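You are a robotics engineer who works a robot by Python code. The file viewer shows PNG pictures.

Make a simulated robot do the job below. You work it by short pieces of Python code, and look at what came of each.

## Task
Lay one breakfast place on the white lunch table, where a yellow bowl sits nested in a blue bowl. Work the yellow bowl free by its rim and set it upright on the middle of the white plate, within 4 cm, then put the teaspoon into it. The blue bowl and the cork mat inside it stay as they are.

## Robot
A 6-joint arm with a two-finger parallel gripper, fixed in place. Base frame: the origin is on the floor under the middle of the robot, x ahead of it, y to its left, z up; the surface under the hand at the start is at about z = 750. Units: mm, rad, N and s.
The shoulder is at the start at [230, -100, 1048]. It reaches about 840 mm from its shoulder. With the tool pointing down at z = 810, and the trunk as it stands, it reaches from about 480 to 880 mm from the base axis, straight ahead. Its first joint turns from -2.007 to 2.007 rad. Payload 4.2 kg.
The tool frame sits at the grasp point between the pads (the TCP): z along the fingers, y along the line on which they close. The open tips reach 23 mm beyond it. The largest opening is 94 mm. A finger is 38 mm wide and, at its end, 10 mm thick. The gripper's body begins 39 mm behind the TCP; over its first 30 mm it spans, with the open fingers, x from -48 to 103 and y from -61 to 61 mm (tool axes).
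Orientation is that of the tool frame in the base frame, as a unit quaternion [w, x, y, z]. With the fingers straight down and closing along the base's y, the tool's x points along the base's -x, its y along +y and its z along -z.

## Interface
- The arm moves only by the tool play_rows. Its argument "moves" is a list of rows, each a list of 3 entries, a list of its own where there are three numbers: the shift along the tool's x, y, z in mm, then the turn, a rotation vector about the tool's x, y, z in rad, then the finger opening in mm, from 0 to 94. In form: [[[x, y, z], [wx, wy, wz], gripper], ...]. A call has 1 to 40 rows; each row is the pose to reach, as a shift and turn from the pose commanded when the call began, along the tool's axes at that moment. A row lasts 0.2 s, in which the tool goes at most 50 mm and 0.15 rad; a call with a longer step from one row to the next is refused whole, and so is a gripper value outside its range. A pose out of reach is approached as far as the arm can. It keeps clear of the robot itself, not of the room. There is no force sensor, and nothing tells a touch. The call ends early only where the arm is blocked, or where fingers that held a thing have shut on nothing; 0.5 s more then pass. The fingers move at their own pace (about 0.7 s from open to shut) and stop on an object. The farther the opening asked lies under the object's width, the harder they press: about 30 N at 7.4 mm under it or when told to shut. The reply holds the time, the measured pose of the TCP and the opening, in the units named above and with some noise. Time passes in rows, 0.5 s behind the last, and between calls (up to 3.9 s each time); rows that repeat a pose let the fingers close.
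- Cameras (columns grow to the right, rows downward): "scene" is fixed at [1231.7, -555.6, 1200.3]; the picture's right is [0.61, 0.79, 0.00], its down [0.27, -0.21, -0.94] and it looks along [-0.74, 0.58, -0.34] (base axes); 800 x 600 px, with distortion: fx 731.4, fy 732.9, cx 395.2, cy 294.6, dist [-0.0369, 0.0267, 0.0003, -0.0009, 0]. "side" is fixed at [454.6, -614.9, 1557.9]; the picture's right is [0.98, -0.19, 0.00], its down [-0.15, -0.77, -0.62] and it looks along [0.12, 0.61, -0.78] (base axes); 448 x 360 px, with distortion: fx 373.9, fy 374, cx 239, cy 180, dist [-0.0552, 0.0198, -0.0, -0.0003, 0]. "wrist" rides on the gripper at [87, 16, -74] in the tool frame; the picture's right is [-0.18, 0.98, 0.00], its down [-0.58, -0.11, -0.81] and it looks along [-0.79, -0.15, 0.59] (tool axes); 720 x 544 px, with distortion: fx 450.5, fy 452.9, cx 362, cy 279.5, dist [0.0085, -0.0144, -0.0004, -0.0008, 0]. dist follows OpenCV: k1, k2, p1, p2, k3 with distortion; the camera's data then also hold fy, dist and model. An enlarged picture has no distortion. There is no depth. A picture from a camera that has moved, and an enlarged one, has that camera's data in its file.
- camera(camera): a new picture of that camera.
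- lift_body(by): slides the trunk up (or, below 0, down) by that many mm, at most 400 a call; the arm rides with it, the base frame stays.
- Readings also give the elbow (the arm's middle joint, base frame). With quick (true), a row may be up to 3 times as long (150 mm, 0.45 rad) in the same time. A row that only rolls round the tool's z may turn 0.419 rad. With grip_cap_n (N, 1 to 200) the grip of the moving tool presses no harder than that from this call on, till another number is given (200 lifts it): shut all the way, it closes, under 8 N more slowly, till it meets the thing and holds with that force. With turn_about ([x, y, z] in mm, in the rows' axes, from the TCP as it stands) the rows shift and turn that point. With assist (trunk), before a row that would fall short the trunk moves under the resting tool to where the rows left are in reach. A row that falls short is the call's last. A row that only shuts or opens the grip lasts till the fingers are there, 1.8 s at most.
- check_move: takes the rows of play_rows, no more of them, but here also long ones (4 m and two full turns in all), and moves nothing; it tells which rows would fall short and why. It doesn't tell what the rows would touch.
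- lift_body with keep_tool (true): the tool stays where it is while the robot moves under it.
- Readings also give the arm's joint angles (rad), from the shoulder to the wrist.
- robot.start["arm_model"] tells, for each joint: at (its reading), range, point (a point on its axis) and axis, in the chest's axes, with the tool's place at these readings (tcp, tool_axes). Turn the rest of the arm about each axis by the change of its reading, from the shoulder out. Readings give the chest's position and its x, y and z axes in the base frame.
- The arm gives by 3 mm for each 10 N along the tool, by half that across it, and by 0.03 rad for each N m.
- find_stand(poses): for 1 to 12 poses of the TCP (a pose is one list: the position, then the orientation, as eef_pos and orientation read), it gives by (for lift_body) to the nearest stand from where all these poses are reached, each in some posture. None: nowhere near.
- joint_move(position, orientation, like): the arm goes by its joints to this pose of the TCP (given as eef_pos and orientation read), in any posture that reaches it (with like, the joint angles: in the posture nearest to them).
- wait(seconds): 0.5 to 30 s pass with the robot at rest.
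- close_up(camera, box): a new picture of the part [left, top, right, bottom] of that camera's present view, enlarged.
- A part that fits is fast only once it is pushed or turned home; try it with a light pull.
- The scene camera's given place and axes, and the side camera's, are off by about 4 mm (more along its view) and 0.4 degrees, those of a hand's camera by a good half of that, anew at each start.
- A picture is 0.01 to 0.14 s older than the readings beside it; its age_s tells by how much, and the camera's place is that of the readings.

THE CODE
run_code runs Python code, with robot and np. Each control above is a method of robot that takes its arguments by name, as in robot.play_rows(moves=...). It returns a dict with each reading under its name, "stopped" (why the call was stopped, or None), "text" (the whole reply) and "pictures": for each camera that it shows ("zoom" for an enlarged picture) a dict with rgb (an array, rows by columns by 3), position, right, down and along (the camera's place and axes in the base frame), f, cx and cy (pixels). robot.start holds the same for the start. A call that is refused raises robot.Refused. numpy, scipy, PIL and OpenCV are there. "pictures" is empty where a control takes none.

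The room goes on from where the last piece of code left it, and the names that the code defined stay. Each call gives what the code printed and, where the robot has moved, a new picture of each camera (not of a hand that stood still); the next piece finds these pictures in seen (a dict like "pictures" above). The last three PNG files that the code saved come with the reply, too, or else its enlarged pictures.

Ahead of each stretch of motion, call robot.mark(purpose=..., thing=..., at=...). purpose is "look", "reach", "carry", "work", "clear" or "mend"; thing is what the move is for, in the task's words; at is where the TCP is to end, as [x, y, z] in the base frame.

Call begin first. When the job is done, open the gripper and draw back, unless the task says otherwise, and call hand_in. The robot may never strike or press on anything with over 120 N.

Request:
begin()

```text
The code runs in /workdir/runs/start0.
time: 0.0
eef_pos: [602.7, 15.7, 1074.5]
orientation: [0.0, 0.0, 1.0, 0.0]
width: 93.9
joint angles: [-0.302, 0.206, 0.0, 1.913, 0.0, 1.023, 0.302]
elbow: [331.9, -65.8, 1382.2]
trunk travel left (down, up): [-643.0, 347.0]
chest position: [229.4, -0.4, 1047.0]
chest axes: [[1.0, -0.0002, 0.0], [0.0002, 1.0, 0.0], [0.0, 0.0, 1.0]]
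at 0 s; pictures: scene, wrist, side
```

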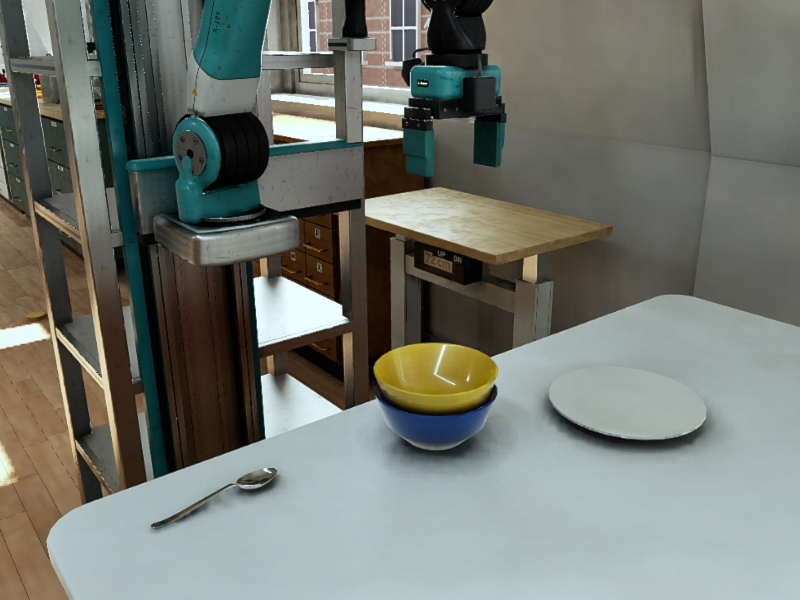

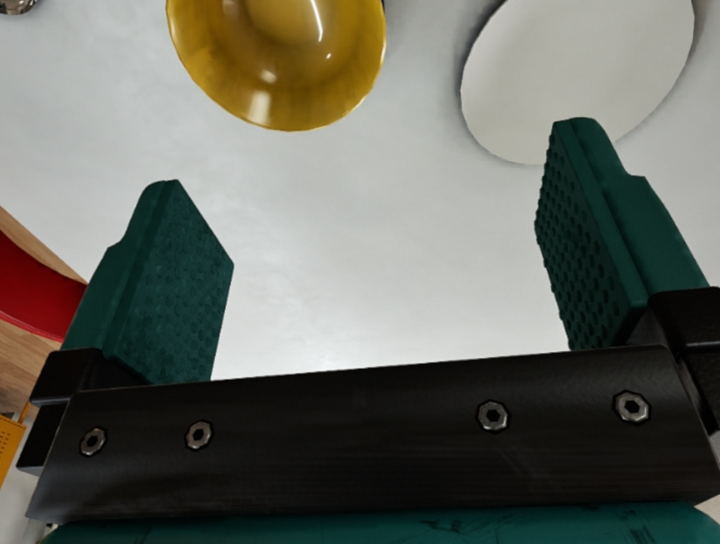

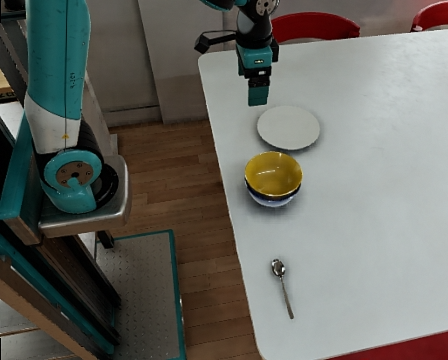

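```python
from PIL import Image
import cv2
print(robot.start.keys())
print(robot.start['arm_model'])
for k,v in robot.start['pictures'].items():
    print(k,{a:b for a,b in v.items() if a!='rgb'})
z1=robot.close_up(camera='scene',box=[360,325,520,465])['pictures']['zoom']
z2=robot.close_up(camera='scene',box=[135,440,295,560])['pictures']['zoom']
z3=robot.close_up(camera='side',box=[225,95,345,215])['pictures']['zoom']
for z in (z1,z2,z3): print(z['rgb'].shape,{a:b for a,b in z.items() if a!='rgb'})
```

```text
dict_keys(['stopped', 'text', 'time', 'eef_pos', 'orientation', 'width', 'joint angles', 'elbow', 'trunk travel left (down, up)', 'chest position', 'chest axes', 'pictures', 'arm_model'])
{'at': [-0.30247, 0.20508, 0.0, 1.91375, 0.0, 1.02276, 0.30247], 'range': [[-1.95477, 1.95477], [-0.31416, 2.70526], [0.0, 0.0], [0.03491, 2.56563], [-1.46608, 1.46608], [-2.00713, 2.00713], [-3.00197, 3.00197]], 'point': [[0.0, -100.0, -99.9], [-0.1, -100.0, 0.1], [20.3, -93.6, 102.8], [102.1, -68.1, 335.1], [311.0, -2.9, 244.3], [373.0, 16.4, 204.7], [373.0, 16.4, 134.7]], 'axis': [[0.0, 0.0, -1.0], [-0.2978, 0.9546, -0.0001], [0.0, 0.0, 0.0], [-0.2978, 0.9546, -0.0001], [-0.4973, -0.1552, -0.8536], [-0.2978, 0.9546, 0.0], [0.0001, 0.0, -1.0]], 'slides': [False, False, False, False, False, False, False], 'tcp': [373.0, 16.4, 27.7], 'tool_axes': [[-1.0, 0.0001, -0.0001], [0.0001, 1.0, 0.0], [0.0001, 0.0, -1.0]]}
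scene {'position': array([1231.7, -555.6, 1200.3]), 'right': array([0.612 , 0.7908, 0.    ]), 'down': array([ 0.2659, -0.2057, -0.9418]), 'along': array([-0.7448,  0.5764, -0.3362]), 'f': 731.4, 'cx': 395.2, 'cy': 294.6, 'fy': 732.9, 'dist': array([-0.0369,  0.0267,  0.0003, -0.0009,  0.    ]), 'model': 'radial', 'age_s': 0.097}
wrist {'position': array([ 515.2,   32. , 1148.6]), 'right': array([ 1.851e-01,  9.827e-01, -9.000e-04]), 'down': array([ 0.5806, -0.1086,  0.807 ]), 'along': array([ 0.7928, -0.15  , -0.5907]), 'f': 450.5, 'cx': 362.0, 'cy': 279.5, 'fy': 452.9, 'dist': array([ 0.0085, -0.0144, -0.0004, -0.0008,  0.    ]), 'model': 'radial', 'age_s': 0.077}
side {'position': array([ 454.6, -614.9, 1557.9]), 'right': array([ 0.982 , -0.1888,  0.    ]), 'down': array([-0.1476, -0.7677, -0.6236]), 'along': array([ 0.1177,  0.6124, -0.7818]), 'f': 373.9, 'cx': 239.0, 'cy': 180.0, 'fy': 374.0, 'dist': array([-0.0552,  0.0198, -0.    , -0.0003,  0.    ]), 'model': 'radial', 'age_s': 0.091}
(602, 800, 3) {'position': array([1231.7, -555.6, 1200.3]), 'right': array([0.612 , 0.7908, 0.    ]), 'down': array([ 0.2659, -0.2057, -0.9418]), 'along': array([-0.7448,  0.5764, -0.3362]), 'f': 3139.0, 'cx': 206.8, 'cy': -130.5, 'age_s': 0.097}
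(602, 800, 3) {'position': array([1231.7, -555.6, 1200.3]), 'right': array([0.612 , 0.7908, 0.    ]), 'down': array([ 0.2659, -0.2057, -0.9418]), 'along': array([-0.7448,  0.5764, -0.3362]), 'f': 3621.7, 'cx': 1296.5, 'cy': -719.5, 'age_s': 0.097}
(358, 448, 3) {'position': array([ 454.6, -614.9, 1557.9]), 'right': array([ 0.982 , -0.1888,  0.    ]), 'down': array([-0.1476, -0.7677, -0.6236]), 'along': array([ 0.1177,  0.6124, -0.7818]), 'f': 1109.8, 'cx': 86.2, 'cy': 254.0, 'age_s': 0.091}
at 0 s; pictures: 002_zoom.png, 003_zoom.png, 004_zoom.png
```

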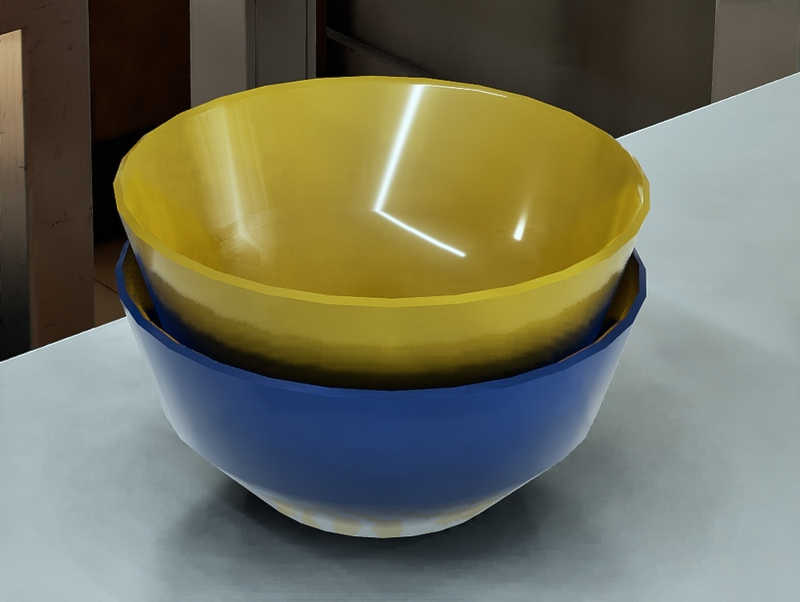

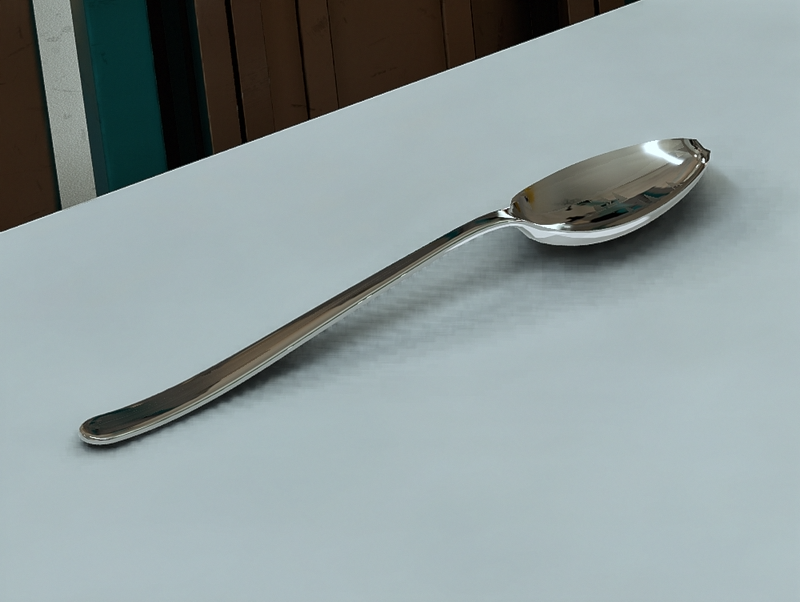

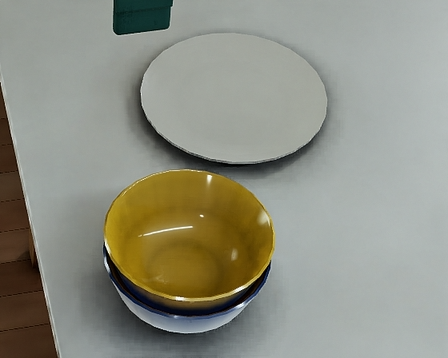

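```python
z4=robot.close_up(camera='scene',box=[535,345,725,465])['pictures']['zoom']
z5=robot.close_up(camera='side',box=[236,146,311,212])['pictures']['zoom']
z6=robot.close_up(camera='side',box=[245,252,325,326])['pictures']['zoom']
w0=robot.camera(camera='wrist')['pictures']['wrist']
for n,z in (('z4',z4),('z5',z5),('z6',z6)):
    im=Image.fromarray(z['rgb'])
    if im.width<500: im=im.resize((im.width*2,im.height*2),Image.LANCZOS)
    im.save(n+'.png'); print(z['rgb'].shape,z['f'],z['cx'],z['cy'])
```

```text
(602, 800, 3) 3035.4 -581.5 -159.6
(358, 448, 3) 2025.6 36.4 184.5
(358, 448, 3) 1776.2 3.1 -342.7
at 0 s; pictures: z4.png, z5.png, z6.png
```

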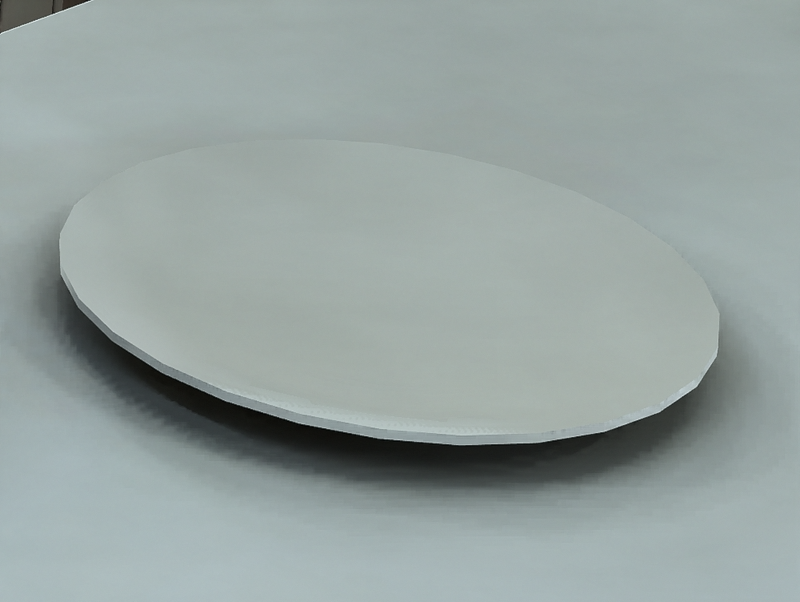

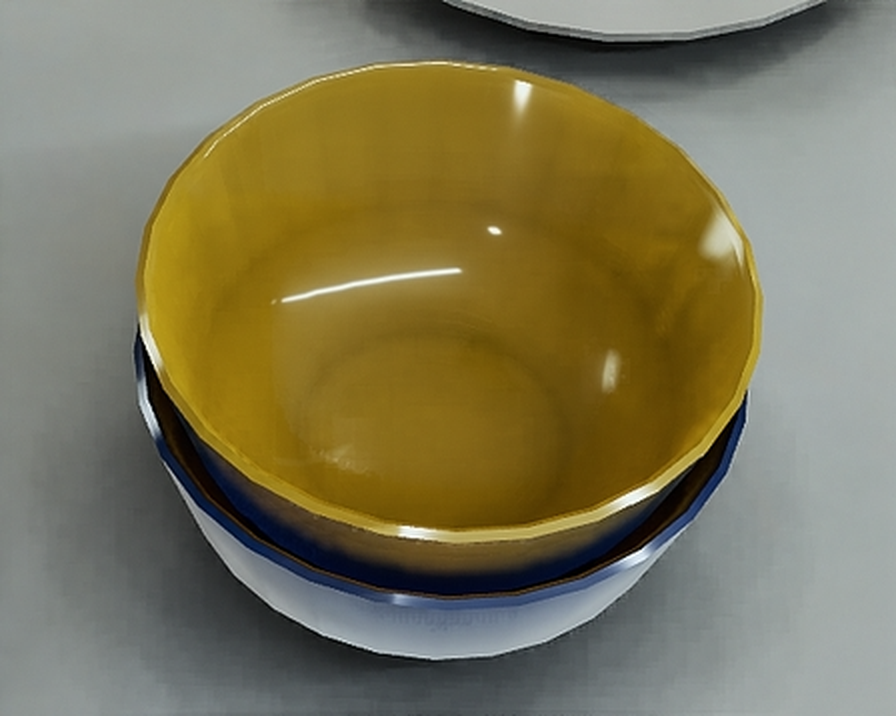

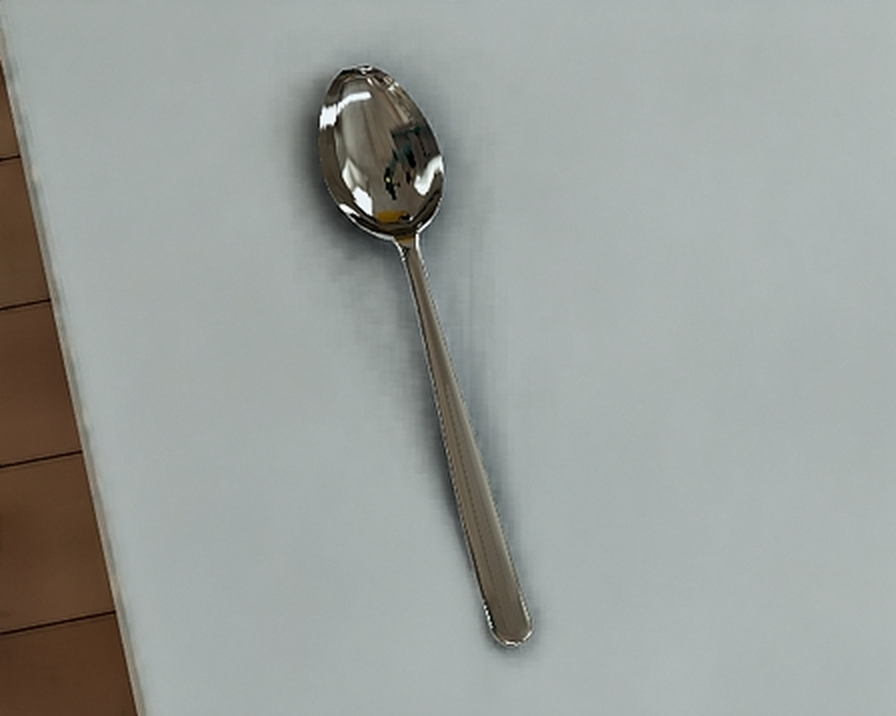

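```python
from scipy.optimize import least_squares
from scipy.spatial.transform import Rotation as Rot, Slerp
np.set_printoptions(precision=2,suppress=True)
def Kof(c): return np.array([[c['f'],0,c['cx']],[0,c.get('fy',c['f']),c['cy']],[0,0,1.]])
def Rof(c): return np.array([c['right'],c['down'],c['along']])
def ray(c,uv):
    uv=np.array(uv,float).reshape(-1,1,2)
    n=cv2.undistortPoints(uv,Kof(c),np.array(c.get('dist',np.zeros(5)),float)).reshape(-1,2)
    d=np.c_[n,np.ones(len(n))]@Rof(c)
    return d/np.linalg.norm(d,axis=1)[:,None]
def onz(c,uv,z):
    d=ray(c,uv); t=(z-c['position'][2])/d[:,2]
    return c['position']+d*t[:,None]
def proj(c,P):
    P=np.array(P,float).reshape(-1,3)
    q=(P-c['position'])@Rof(c).T
    uv,_=cv2.projectPoints(q,np.zeros(3),np.zeros(3),Kof(c),np.array(c.get('dist',np.zeros(5)),float))
    return uv.reshape(-1,2)
def tri(obs):
    A=np.zeros((3,3));b=np.zeros(3)
    for c,uv in obs:
        d=ray(c,uv)[0];M=np.eye(3)-np.outer(d,d);A+=M;b+=M@c['position']
    p=np.linalg.solve(A,b)
    return p,[float(np.linalg.norm(np.cross(p-c['position'],ray(c,uv)[0])).round(1)) for c,uv in obs]
def fitc(obs,x0,z=None):
    def res(x):
        r=[]
        for c,uv in obs:
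            p=onz(c,uv,x[2] if z is None else z); r+=list(np.hypot(p[:,0]-x[0],p[:,1]-x[1])-x[3])
        return np.array(r)
    s=least_squares(res,x0); return s.x,np.abs(s.fun).max().round(2)
y1=[(114,187),(123,161),(145,134),(181,112),(226,95),(283,82),(350,76),(410,76),(470,83),(527,97),(577,116),(617,140),(640,166),(650,194),(647,222),(628,247),(590,272),(530,293),(460,303),(385,307),(310,301),(238,286),(180,265),(140,238),(119,213)]
y5=np.array([(136,290),(145,228),(172,172),(215,128),(270,94),(335,70),(405,61),(470,62),(540,73),(605,98),(668,138),(718,188),(750,243),(763,300),(758,362),(735,420),(690,475),(620,516),(540,538),(460,543),(380,536),(300,513),(225,470),(175,415),(145,355)])/2-0.25
b1=[(116,270),(120,297),(140,326),(180,352),(235,375),(300,390),(380,397),(455,395),(525,381),(590,356),(630,325),(646,297),(646,268)]
b5=np.array([(134,360),(141,415),(168,472),(218,530),(290,575),(370,601),(460,609),(545,598),(625,570),(690,524),(732,465),(747,410)])/2-0.25
p4=[(60,238),(74,206),(108,179),(155,158),(215,145),(285,139),(355,141),(425,150),(495,166),(565,189),(630,218),(680,250),(708,285),(720,316),(717,349),(698,380),(660,403),(606,421),(540,432),(462,436),(380,429),(300,413),(226,391),(162,364),(112,332),(78,299),(61,268)]
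p3=[(141,92),(147,72),(166,52),(195,37),(228,32),(262,38),(295,53),(318,76),(327,101),(321,125),(300,147),(270,159),(240,162),(205,156),(172,140),(149,117)]
w=w0['rgb'].astype(float)
print('yellow',fitc([(z1,y1),(z5,y5)],[600,-50,850,75]))
for zz in (840,850,860):
    print(zz,fitc([(z1,y1)],[600,-50,850,75],zz),fitc([(z5,y5)],[600,-50,850,75],zz))
print('blue',fitc([(z1,b1),(z5,b5)],[600,-50,820,75]))
print('plate',fitc([(z4,p4),(z3,p3)],[700,150,770,100]))
yw=[(166,10),(170,37),(183,66),(204,93),(232,114),(262,128),(292,132),(322,127),(349,112),(370,88),(383,58),(386,28)]
pw=[(461,92),(466,63),(480,33),(500,6),(464,120),(478,145),(500,160),(530,164),(625,135),(660,103),(683,68),(694,30)]
print('yellow3',fitc([(z1,y1),(z5,y5),(w0,yw)],[600,-50,850,75]))
print('plate3',fitc([(z4,p4),(z3,p3),(w0,pw)],[700,150,770,100]))
for zz in (840,850,860): print(zz,fitc([(w0,yw)],[600,-50,850,75],zz))
print('tip',tri([(z2,(708,150)),(z6,(364/2,66/2))]))
print('neck',tri([(z2,(508,214)),(z6,(407/2,243/2))]))
print('end',tri([(z2,(84,436)),(z6,(514/2,645/2))]))
```

```text
yellow (array([652.22, -44.67, 835.56,  72.77]), np.float64(3.1))
840 (array([658.61, -52.91, 850.03,  71.5 ]), np.float64(0.82)) (array([651.7 , -46.16, 849.49,  72.62]), np.float64(1.03))
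850 (array([674.52, -66.87, 851.02,  69.52]), np.float64(0.8)) (array([648.96, -54.09, 841.85,  71.61]), np.float64(1.01))
860 (array([690.42, -80.82, 850.  ,  67.53]), np.float64(0.77)) (array([ 646.21,  -62.01, -191.9 ,   70.6 ]), np.float64(1.0))
blue (array([651.96, -45.64, 809.72,  71.39]), np.float64(2.77))
plate (array([761.35, 178.9 , 768.14,  95.15]), np.float64(4.94))
yellow3 (array([653.26, -47.76, 837.28,  72.7 ]), np.float64(4.45))
plate3 (array([762.55, 174.76, 770.28,  95.16]), np.float64(6.22))
840 (array([652.26, -51.44, 720.81,  71.91]), np.float64(0.72))
850 (array([647.82, -48.74, 852.53,  69.58]), np.float64(0.7))
860 (array([643.38, -46.04, 850.  ,  67.25]), np.float64(0.67))
tip (array([ 616.52, -239.59,  757.73]), [2.0, 2.0])
neck (array([ 614.8 , -286.54,  759.57]), [1.5, 1.5])
end (array([ 616.24, -378.9 ,  747.64]), [1.7, 1.7])
at 0 s; pictures: none, as the robot has not moved
```

```python
g1=robot.close_up(camera='scene',box=[385,80,525,185])['pictures']['zoom']
g2=robot.close_up(camera='side',box=[222,50,297,112])['pictures']['zoom']
tcp=np.array(robot.start['eef_pos'])
pts=[]
for sy in(-1,1):
  for sx in(-1,1):
    for t in (47,57):
        pts.append(tcp+[sx*19,sy*t,-23])
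for n,g,s in(('g1',g1,1),('g2',g2,2)):
    im=cv2.resize(g['rgb'],None,fx=s,fy=s,interpolation=cv2.INTER_CUBIC)
    im=(255*(im/255.)**0.6).astype(np.uint8)
    for p,uv in zip(pts,proj(g,pts)):
        cv2.circle(im,tuple(((uv+.5)*s-.5).round().astype(int).tolist()),2,(255,0,0),-1); print(n,p,(uv+.5)*s-.5)
    Image.fromarray(im).save(n+'.png')
Image.fromarray(w0['rgb']).save('w0.png')
```

```text
g1 [ 583.7  -31.3 1051.5] [147.63 526.22]
g1 [ 583.7  -41.3 1051.5] [108.56 531.7 ]
g1 [ 621.7  -31.3 1051.5] [270.79 553.87]
g1 [ 621.7  -41.3 1051.5] [231.23 559.73]
g1 [ 583.7   62.7 1051.5] [490.14 478.24]
g1 [ 583.7   72.7 1051.5] [524.14 473.48]
g1 [ 621.7   62.7 1051.5] [616.81 502.57]
g1 [ 621.7   72.7 1051.5] [651.07 497.49]
g2 [ 583.7  -31.3 1051.5] [304.68 654.03]
g2 [ 583.7  -41.3 1051.5] [315.97 690.19]
g2 [ 621.7  -31.3 1051.5] [509.8  627.97]
g2 [ 621.7  -41.3 1051.5] [522.66 663.72]
g2 [ 583.7   62.7 1051.5] [206.75 340.33]
g2 [ 583.7   72.7 1051.5] [197.12 309.51]
g2 [ 621.7   62.7 1051.5] [398.18 317.76]
g2 [ 621.7   72.7 1051.5] [387.21 287.28]
at 0 s; pictures: g1.png, g2.png, w0.png
```

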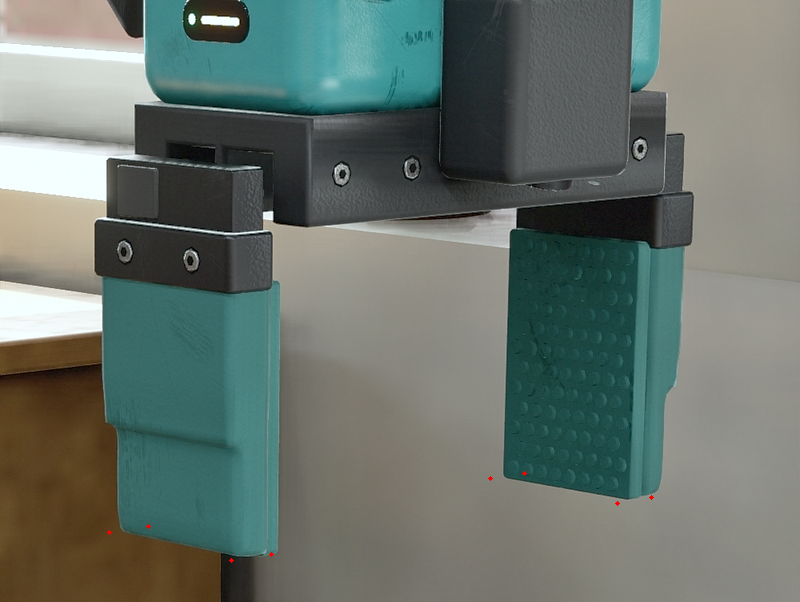

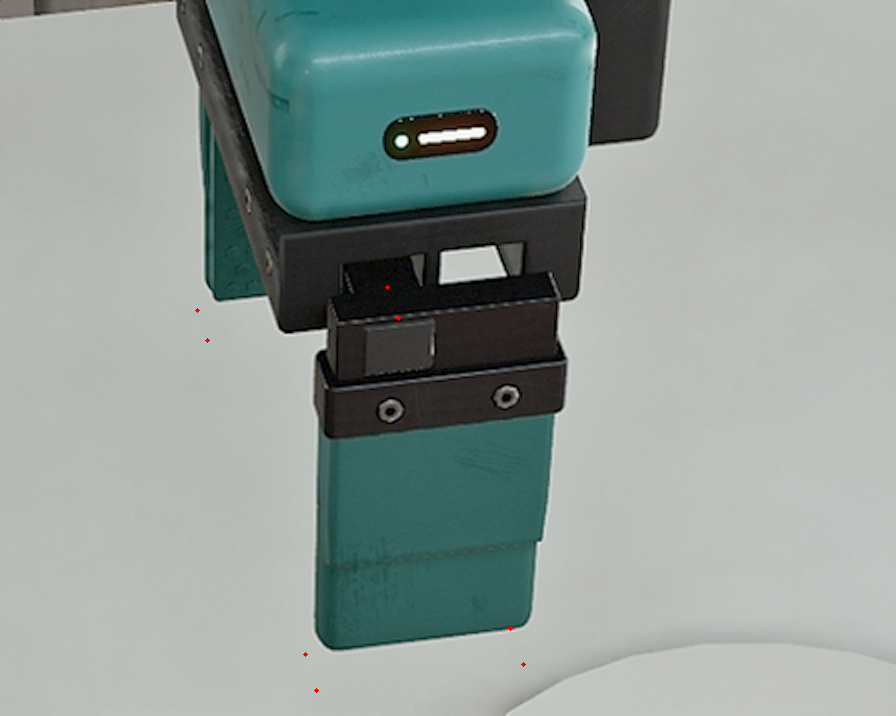

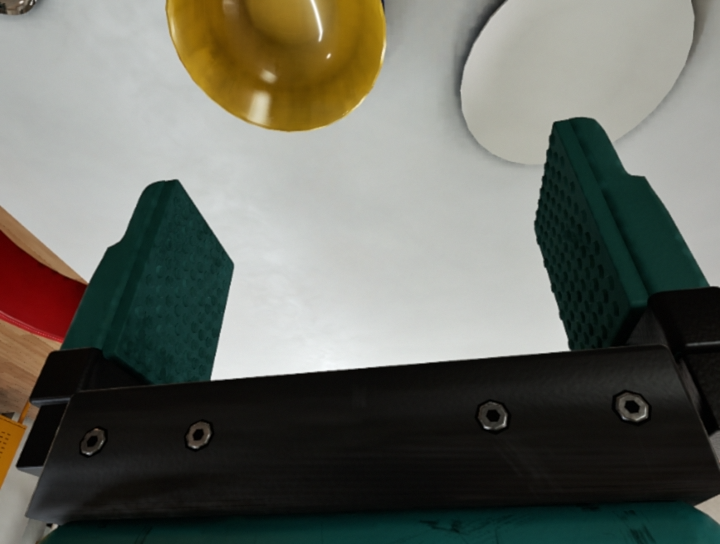

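```python
def adj(c,d):
    c2=dict(c); R=Rof(c); Rn=Rot.from_rotvec(d[3:]*np.pi/180).as_matrix()@R
    c2['position']=c['position']+d[:3]@R
    c2['right'],c2['down'],c2['along']=Rn
    return c2
def circ_res(c,uv,x):
    # distance of ray to circle, mm
    th=np.linspace(0,2*np.pi,1441); P=np.c_[x[0]+x[3]*np.cos(th),x[1]+x[3]*np.sin(th),np.full_like(th,x[2])]
    q=proj(c,P); uv=np.array(uv,float); out=[]
    sc=np.linalg.norm(x[:3]-c['position'])/c['f']
    for u in uv:
        i=np.argmin(((q[:-1]-u)**2).sum(1)); t=q[i+1]-q[i]; t/=np.linalg.norm(t); e=u-q[i]
        out.append((t[0]*e[1]-t[1]*e[0])*sc)
    return out
def pt_res(c,uv,P):
    return list((proj(c,P)[0]-np.array(uv))*np.linalg.norm(np.array(P)-c['position'])/c['f'])
h=lambda u,v:((u+.5)/2-.5,(v+.5)/2-.5)
def res(x):
    dS,dD,dW=x[:6],x[6:12],x[12:18]
    Y,B,P=x[18:22],x[22:26],x[26:30]; sp=x[30:39].reshape(3,3)
    r=[]
    for d,s in((dS,1),(dD,1),(dW,.6)): r+=list(d/(s*np.array([2.3,2.3,4,.25,.25,.25])))
    S=lambda c:adj(c,dS);D=lambda c:adj(c,dD);W=lambda c:adj(c,dW)
    k=[]
    k+=circ_res(S(z1),y1,Y)+circ_res(D(z5),y5,Y)+circ_res(W(w0),yw,Y)
    k+=circ_res(S(z1),b1,B)+circ_res(D(z5),b5,B)
    k+=circ_res(S(z4),p4,P)+circ_res(D(z3),p3,P)+circ_res(W(w0),pw,P)
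    for p,a,b in zip(sp,[(708,150),(508,214),(84,436)],[h(364,66),h(407,243),h(514,645)]):
        k+=pt_res(S(z2),a,p)+pt_res(D(z6),b,p)
    k+=pt_res(S(g1),(504,477),pts[4])+pt_res(S(g1),(630,499),pts[6])+pt_res(S(g1),(279,553),pts[2])
    k+=pt_res(D(g2),h(322,654),pts[1])+pt_res(D(g2),h(531,628),pts[3])+pt_res(D(g2),h(215,302),pts[4])
    k+=pt_res(W(w0),(178,180),pts[0])+pt_res(W(w0),(234,264),pts[2])+pt_res(W(w0),(555,122),pts[4])+pt_res(W(w0),(534,228),pts[6])
    return np.r_[r,np.array(k)/0.7]
x0=np.r_[np.zeros(18),652,-48,837,72,652,-46,810,72,762,176,769,95,616,-240,757,615,-286,759,616,-379,748]
s=least_squares(res,x0,diff_step=None,x_scale=1.0)
X=s.x; print(X[:18].reshape(3,6)); print(X[18:30].reshape(3,4)); print(X[30:].reshape(3,3)); print(np.std(s.fun),np.abs(s.fun).max()); print(s.fun[-32:])
dS,dD,dW=X[:6],X[6:12],X[12:18]
```

```text
[[ 0.41  1.85  2.52 -0.15  0.27 -0.34]
 [-2.45  2.53  1.88  0.25 -0.11  0.05]
 [-1.03 -4.6   2.75 -0.09 -0.07  0.06]]
[[649.8  -51.25 836.35  72.08]
 [649.76 -51.12 811.31  72.11]
 [758.58 169.96 769.09  94.47]]
[[ 614.19 -244.41  758.94]
 [ 612.43 -291.06  760.93]
 [ 613.72 -382.97  749.32]]
0.7813796444435602 3.3329384200785452
[ 0.3  -0.22  0.01  0.38 -0.25  0.17 -0.02 -0.31  0.17 -0.1   0.03  0.2
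  0.2  -0.52  0.57 -0.15  1.66 -0.41  0.23  0.26 -0.22  0.2  -0.7   0.78
 -0.44 -1.65  0.88  0.31 -1.36 -1.38 -0.76  0.44]
at 0 s; pictures: none, as the robot has not moved
```

```python
def res2(x):
    r=res(x); r[-8:]*=0.2; return r
s2=least_squares(res2,X); X2=s2.x; print(X2[:18].reshape(3,6)); print(X2[18:30].reshape(3,4)); print(X2[30:].reshape(3,3))
S=lambda c:adj(c,dS);D=lambda c:adj(c,dD);W=lambda c:adj(c,dW)
def ring(c,im,cx,cy,z,r,s=1,col=(255,0,0)):
    th=np.linspace(0,2*np.pi,120); P=np.c_[cx+r*np.cos(th),cy+r*np.sin(th),np.full_like(th,z)]
    for u in (proj(c,P)+.5)*s-.5: cv2.circle(im,(int(round(u[0])),int(round(u[1]))),1,col,-1)
sil=[(125,312),(142,360),(161,410),(181,440),(222,470),(262,500),(288,518),(330,533),(380,538),(430,535),(465,522),(500,500),(555,465),(585,438),(602,402),(622,355)]
c=S(z1)
for z in np.arange(746,812,3):
    p=onz(c,sil,z); r=np.hypot(p[:,0]-649.8,p[:,1]+51.2); print(z,r.min().round(1),r.argmin())
im=(255*(z1['rgb']/255.)**0.7).astype(np.uint8).copy()
for z,r in((836.3,72.1),(811.3,72.1),(779,61),(754,34)): ring(c,im,649.8,-51.2,z,r)
Image.fromarray(im).save('a.png')
im=cv2.resize(z5['rgb'],None,fx=2,fy=2,interpolation=cv2.INTER_CUBIC)
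for z,r in((836.3,72.1),(811.3,72.1),(779,61),(804,58),(781,32)): ring(D(z5),im,649.8,-51.2,z,r,2)
Image.fromarray(im).save('b.png')
```

```text
[[ 0.55  1.87  2.11 -0.14  0.26 -0.26]
 [-2.25  3.15  1.8   0.2  -0.13  0.18]
 [ 0.32 -2.77  2.23 -0.22  0.04  0.12]]
[[650.42 -51.08 836.56  72.17]
 [650.34 -50.96 811.48  72.12]
 [758.98 170.56 769.42  94.53]]
[[ 615.19 -244.34  759.07]
 [ 613.49 -291.    761.05]
 [ 614.95 -382.9   749.45]]
746 31.1 8
749 35.8 10
752 38.8 5
755 41.5 11
758 44.6 11
761 47.9 4
764 50.3 4
767 53.2 4
770 56.3 4
773 59.6 12
776 61.2 14
779 61.7 14
782 62.7 14
785 64.2 14
788 65.3 1
791 66.1 15
794 66.6 15
797 67.6 15
800 69.0 15
803 69.7 0
806 70.5 0
809 71.8 0
at 0 s; pictures: a.png, b.png
```

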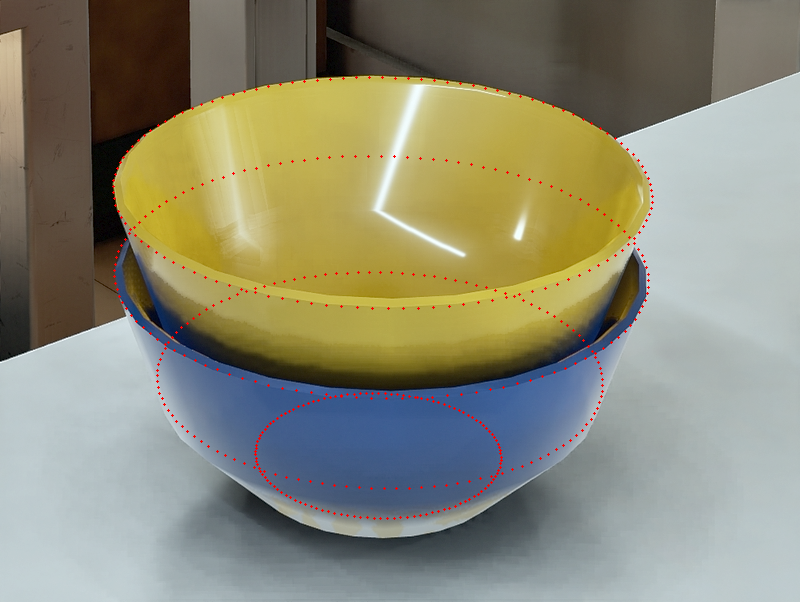

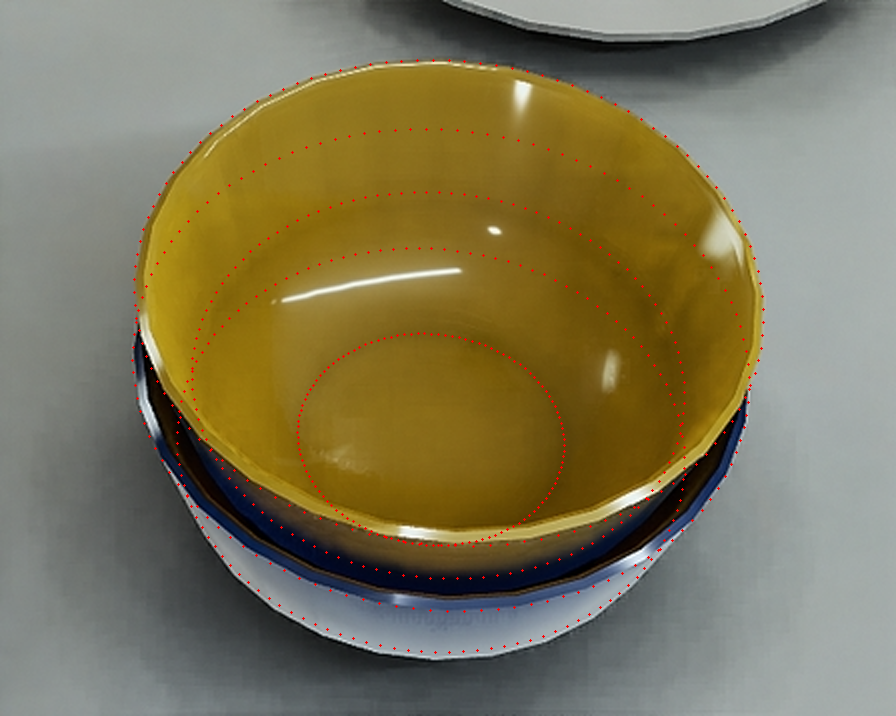

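```python
from math import comb
def q2R(q): return Rot.from_quat([q[1],q[2],q[3],q[0]])
cmd={'p':np.array([602.5,15.9,1074.6]),'R':q2R([0,0,1,0]),'g':94.}
def bez(C,n=400):
    C=np.array(C,float);k=len(C)-1;t=np.linspace(0,1,n)[:,None]
    return sum(comb(k,i)*t**i*(1-t)**(k-i)*C[i] for i in range(k+1))
def ease(n,a=0.35,b=0.35):
    t=np.linspace(0,1,2001); v=np.ones_like(t)
    if a>0: v=np.minimum(v,np.where(t<a,np.sin(np.pi/2*t/a),1))
    if b>0: v=np.minimum(v,np.where(t>1-b,np.sin(np.pi/2*(1-t)/b),1))
    s=np.cumsum(v); s=(s-s[0])/(s[-1]-s[0]); return np.interp(np.arange(1,n+1)/n,t,s)
def sm(s,a,b):
    x=np.clip((s-a)/(b-a),0,1); return 0.5*x+0.5*x*x*(3-2*x)
def seg(curve,R0,R1,g0,g1,n,rot=(0,1),gr=(0,1),e=(0.35,0.35)):
    L=np.r_[0,np.cumsum(np.linalg.norm(np.diff(curve,axis=0),axis=1))]; out=[]
    sl=Slerp([0,1],Rot.concatenate([R0,R1]))
    for s in ease(n,*e):
        p=np.array([np.interp(s*L[-1],L,curve[:,i]) for i in range(3)])
        out.append((p,sl(float(sm(s,*rot))),g0+(g1-g0)*float(sm(s,*gr))))
    return out
def rows_of(P):
    Ri=cmd['R'].inv()
    return [[Ri.apply(p-cmd['p']).round(3).tolist(),(Ri*R).as_rotvec().round(5).tolist(),round(float(g),1)] for p,R,g in P]
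def steps(P):
    Q=[(cmd['p'],cmd['R'],0)]+P
    return max(np.linalg.norm(a[0]-b[0]) for a,b in zip(Q,Q[1:])),max((a[1].inv()*b[1]).magnitude() for a,b in zip(Q,Q[1:]))
def play(P,**k):
    r=robot.play_rows(moves=rows_of(P),**k)
    cmd['p'],cmd['R'],cmd['g']=P[-1]
    print(r['text']); print('stopped',r['stopped'],'err',np.array(r['eef_pos'])-cmd['p'],np.degrees((q2R(r['orientation'])*cmd['R'].inv()).as_rotvec()))
    return r
Rdown=q2R([0,0,1,0])
Rb=Rot.from_rotvec([np.radians(17),0,0])*Rdown
zb=Rb.apply([0,0,1]); print(zb)
G=np.array([650.1,-121.5,840.6]); pre=G-45*zb
P=seg(bez([cmd['p'],pre-70*zb,pre]),cmd['R'],Rb,94,30,9,rot=(0,.95),gr=(0.1,.9))
print(steps(P))
ck=robot.check_move(moves=rows_of(P+[(G,Rb,30),(G+[0,0,70],Rb,30),(np.array([758.8,100,890]),Rb,30),(np.array([758.8,100,820]),Rb,30)])); print(ck['text'])
```

```text
[ 0.    0.29 -0.96]
(np.float64(38.615445161013405), 0.05779052818437556)
every row is in reach
at 0 s; pictures: scene, wrist, side
```

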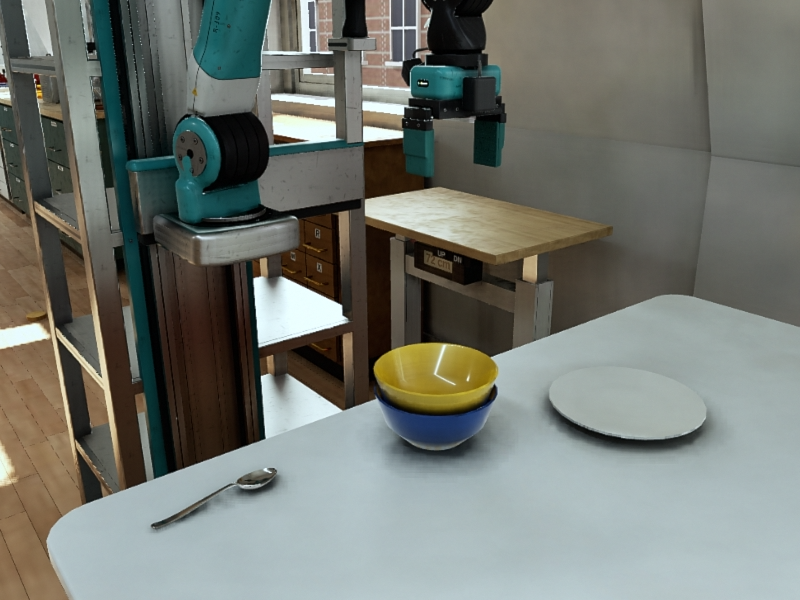

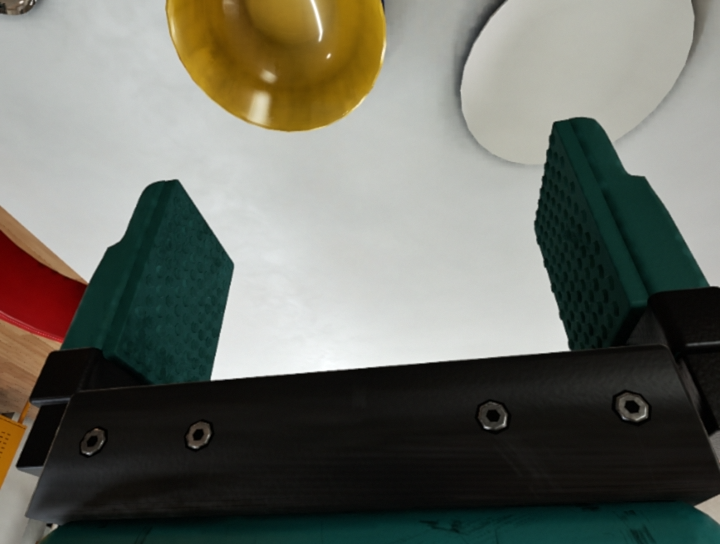

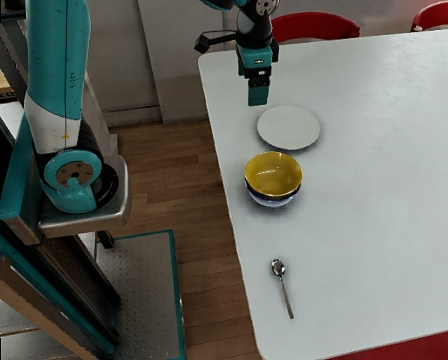

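```python
robot.mark(purpose='reach',thing='yellow bowl',at=G.tolist())
r=play(P)
rpre=r
a1=robot.close_up(camera='scene',box=[320,290,520,460])['pictures']['zoom']
a2=robot.close_up(camera='side',box=[230,135,325,215])['pictures']['zoom']
```

```text
time: 2.3
eef_pos: [651.4, -133.8, 883.9]
orientation: [0.001, 0.002, 0.989, 0.147]
width: 31.6
joint angles: [0.26, 0.665, 0.0, 1.953, -0.342, 0.572, -0.077]
elbow: [468.2, -164.3, 1300.4]
joints allow a turn about the tool's z of: [2.967, -2.793]
trunk travel left (down, up): [-643.0, 347.0]
chest position: [229.4, -0.4, 1047.0]
chest axes: [[1.0, -0.0001, -0.0001], [0.0001, 1.0, 0.0001], [0.0001, -0.0001, 1.0]]
stopped None err [1.3  0.86 0.27] [-0.09 -0.08 -0.24]
at 2 s; pictures: scene, wrist, side, 014_zoom.png, 015_zoom.png
```

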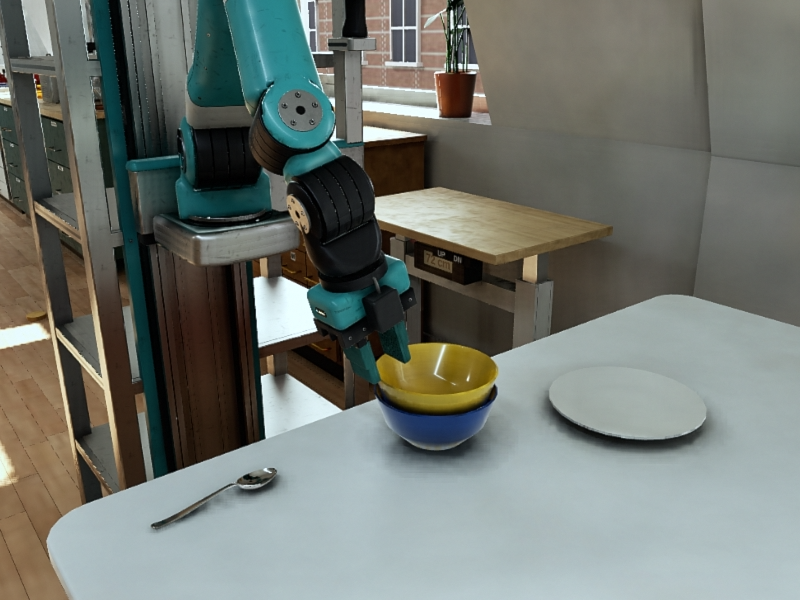

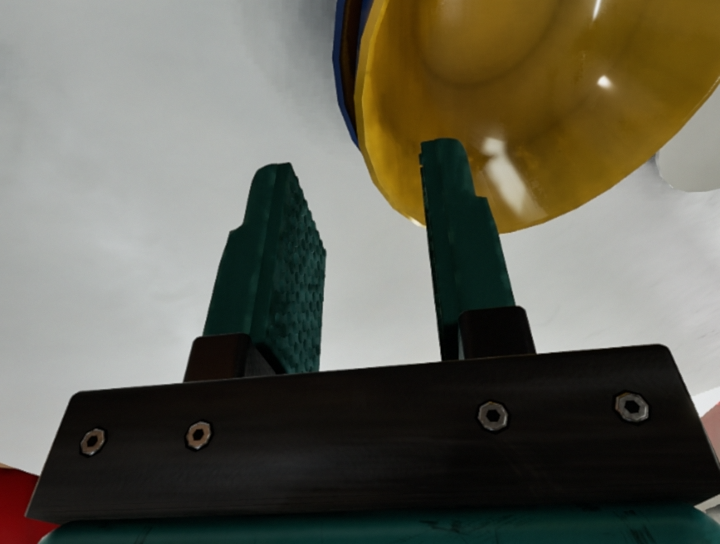

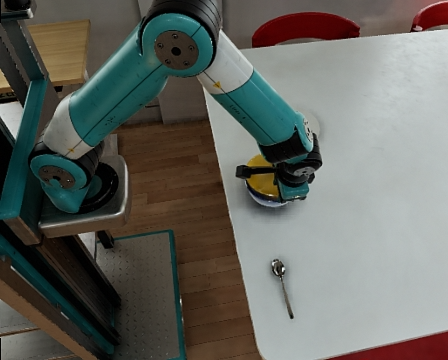

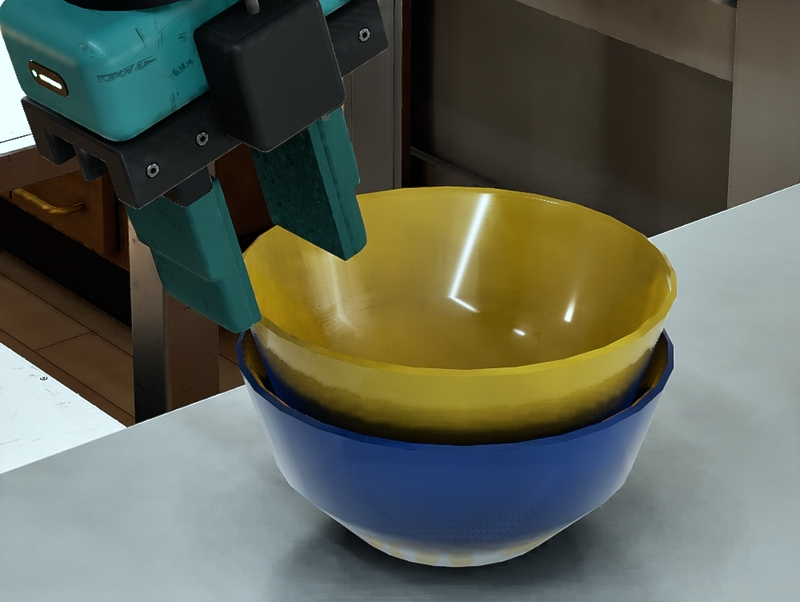

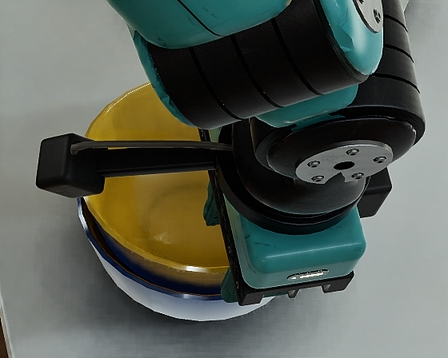

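```python
w1=seen['wrist']
def tips(r):
    R=q2R(r['orientation']);p=np.array(r['eef_pos']);g=r['width']/2
    return [p+R.apply([sx*19,sy*g,23]) for sy in(-1,1) for sx in(1,-1)]
im=cv2.resize(w1['rgb'],None,fx=2,fy=2,interpolation=cv2.INTER_CUBIC); im=(255*(im/255.)**0.7).astype(np.uint8)
for z in(836.3,811.3): ring(W(w1),im,649.8,-51.2,z,72.1,2); ring(adj(w1,X2[12:18]),im,650.4,-51.0,z+.2,72.1,2,(0,255,0))
for u in proj(W(w1),tips(r))*2: cv2.circle(im,(int(u[0]),int(u[1])),3,(255,0,0),-1)
for u in proj(adj(w1,X2[12:18]),tips(r))*2: cv2.circle(im,(int(u[0]),int(u[1])),3,(0,255,0),-1)
Image.fromarray(im[:760,350:]).save('a.png')
im=(255*(a1['rgb']/255.)**0.7).astype(np.uint8)
for u in proj(S(a1),tips(r)): cv2.circle(im,(int(u[0]),int(u[1])),2,(255,0,0),-1)
Image.fromarray(im).save('b.png')
```

```text
at 2 s; pictures: a.png, b.png
```

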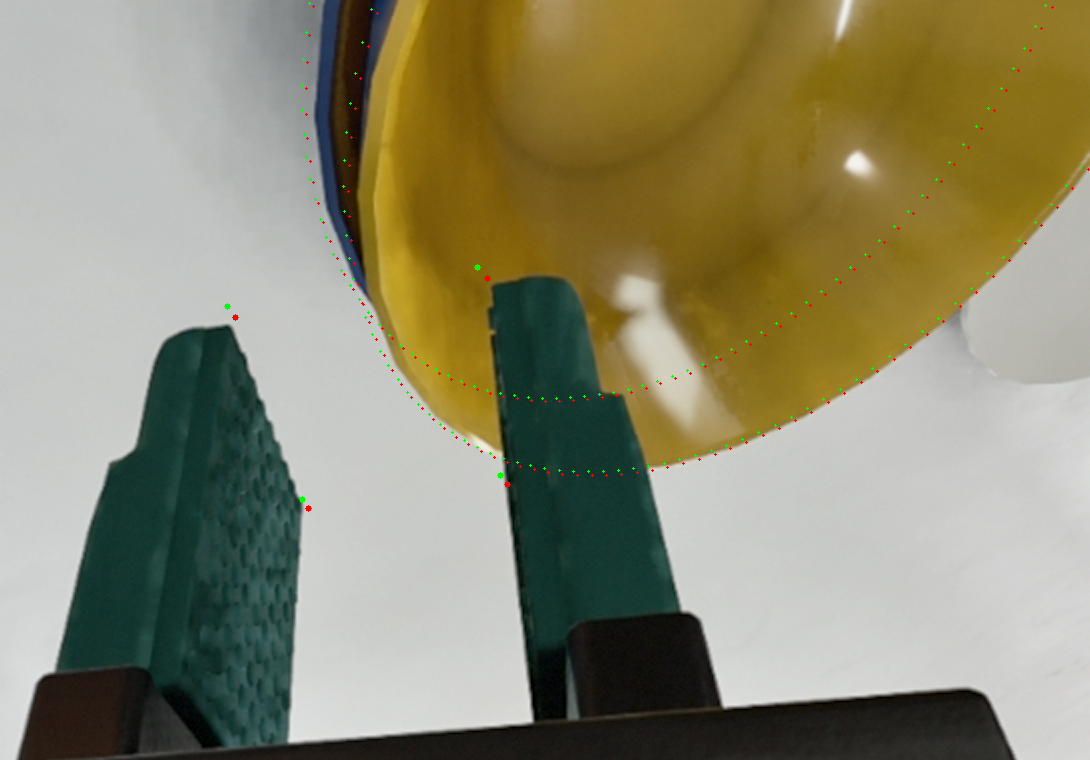

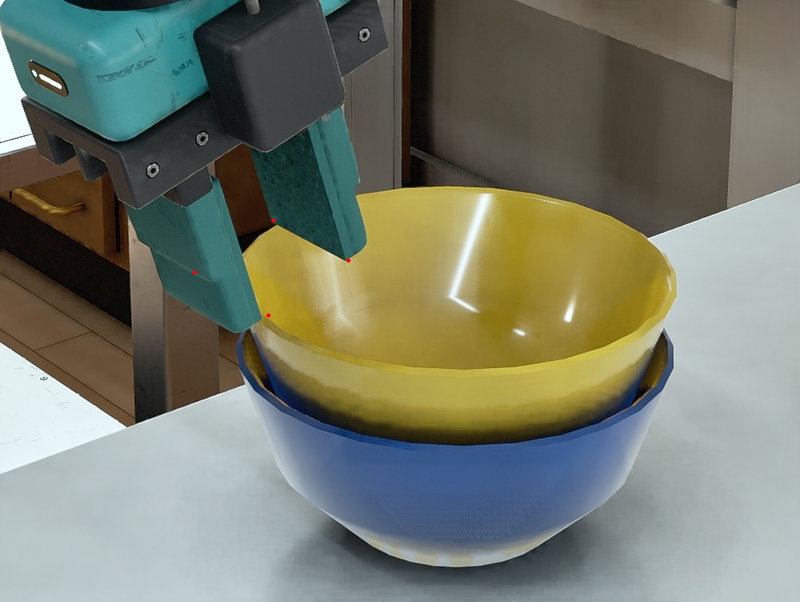

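```python
G=np.array([649.5,-120.6,840.4])
robot.mark(purpose='reach',thing='yellow bowl',at=G.tolist())
P=seg(bez([cmd['p'],G]),Rb,Rb,30,30,4,e=(.4,.55))+[(G,Rb,0)]
r=play(P); rgr=r
a1=robot.close_up(camera='scene',box=[330,310,520,460])['pictures']['zoom']
```

```text
time: 4.2
eef_pos: [651.0, -119.8, 841.7]
orientation: [0.0, 0.0, 0.989, 0.149]
width: 7.8
joint angles: [0.225, 0.763, 0.0, 1.96, -0.328, 0.464, -0.082]
elbow: [491.2, -159.8, 1277.2]
joints allow a turn about the tool's z of: [2.967, -2.793]
trunk travel left (down, up): [-643.0, 347.0]
chest position: [229.3, -0.4, 1047.0]
chest axes: [[1.0, 0.0001, 0.0], [-0.0001, 1.0, 0.0001], [0.0, -0.0001, 1.0]]
stopped None err [1.5 0.8 1.3] [0.14 0.   0.  ]
at 4 s; pictures: scene, wrist, side, 018_zoom.png
```

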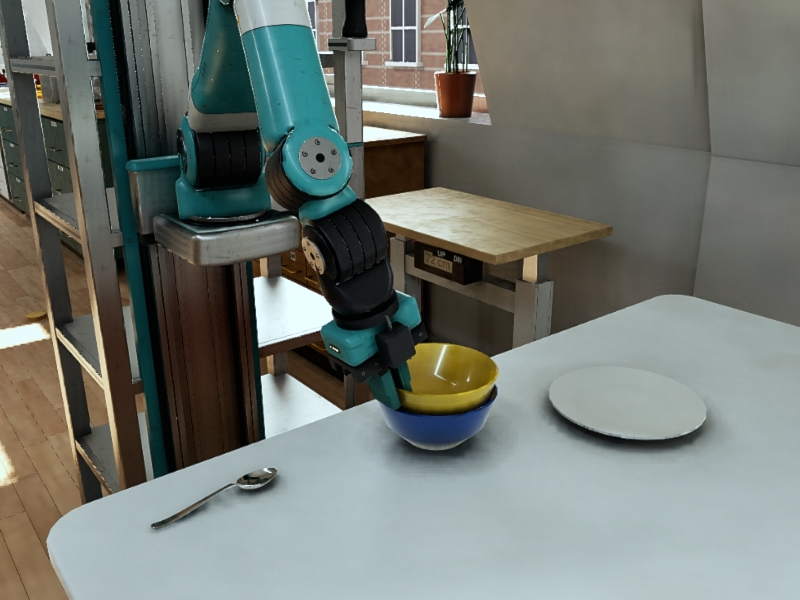

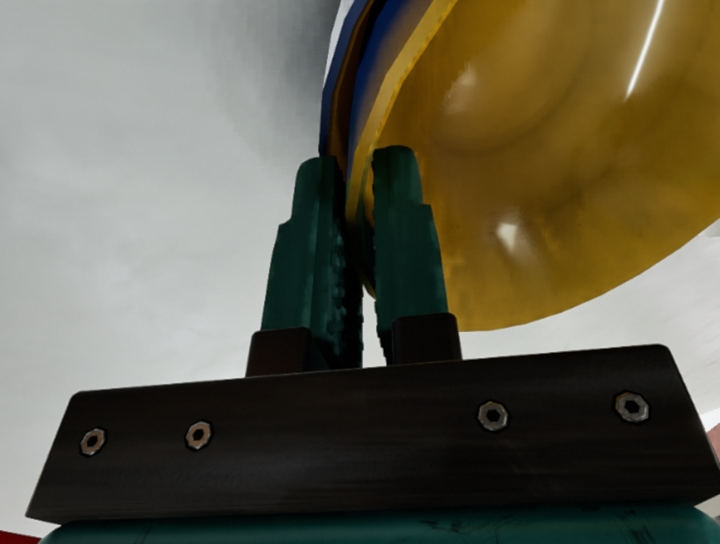

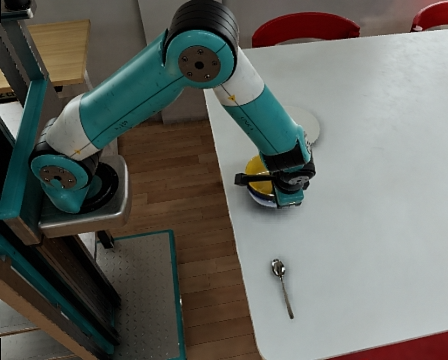

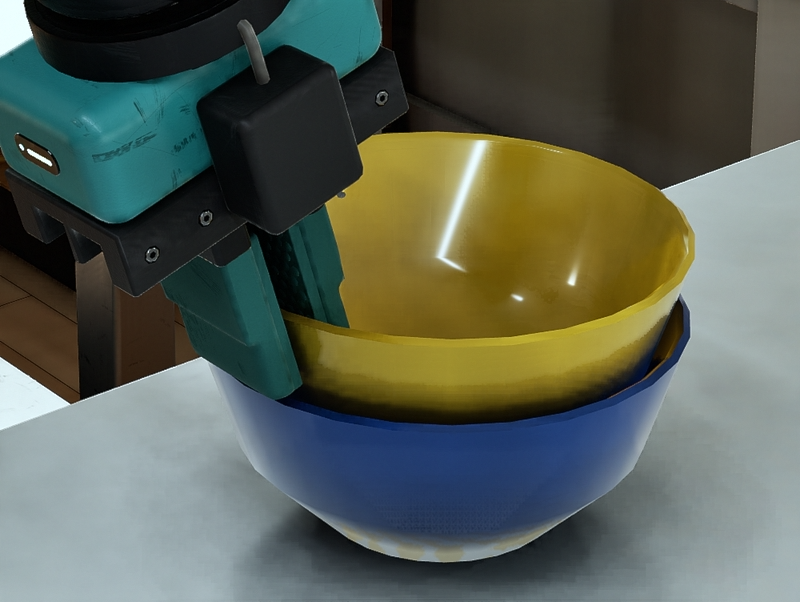

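```python
wg=seen['wrist']
T=G+[0,0,24]
robot.mark(purpose='work',thing='yellow bowl',at=T.tolist())
r=play(seg(bez([cmd['p'],T]),Rb,Rb,0,0,4,e=(.6,.3)))
a1=robot.close_up(camera='scene',box=[330,310,520,460])['pictures']['zoom']
```

```text
time: 5.5
eef_pos: [650.6, -120.0, 864.5]
orientation: [-0.001, 0.002, 0.989, 0.147]
width: 7.8
joint angles: [0.225, 0.705, 0.0, 1.963, -0.332, 0.517, -0.063]
elbow: [478.5, -156.5, 1291.0]
joints allow a turn about the tool's z of: [2.967, -2.793]
trunk travel left (down, up): [-643.0, 347.0]
chest position: [229.4, -0.4, 1047.0]
chest axes: [[1.0, 0.0, -0.0001], [0.0, 1.0, 0.0001], [0.0001, -0.0001, 1.0]]
stopped None err [1.1 0.6 0.1] [-0.09  0.15 -0.21]
at 5 s; pictures: scene, wrist, side, 021_zoom.png
```

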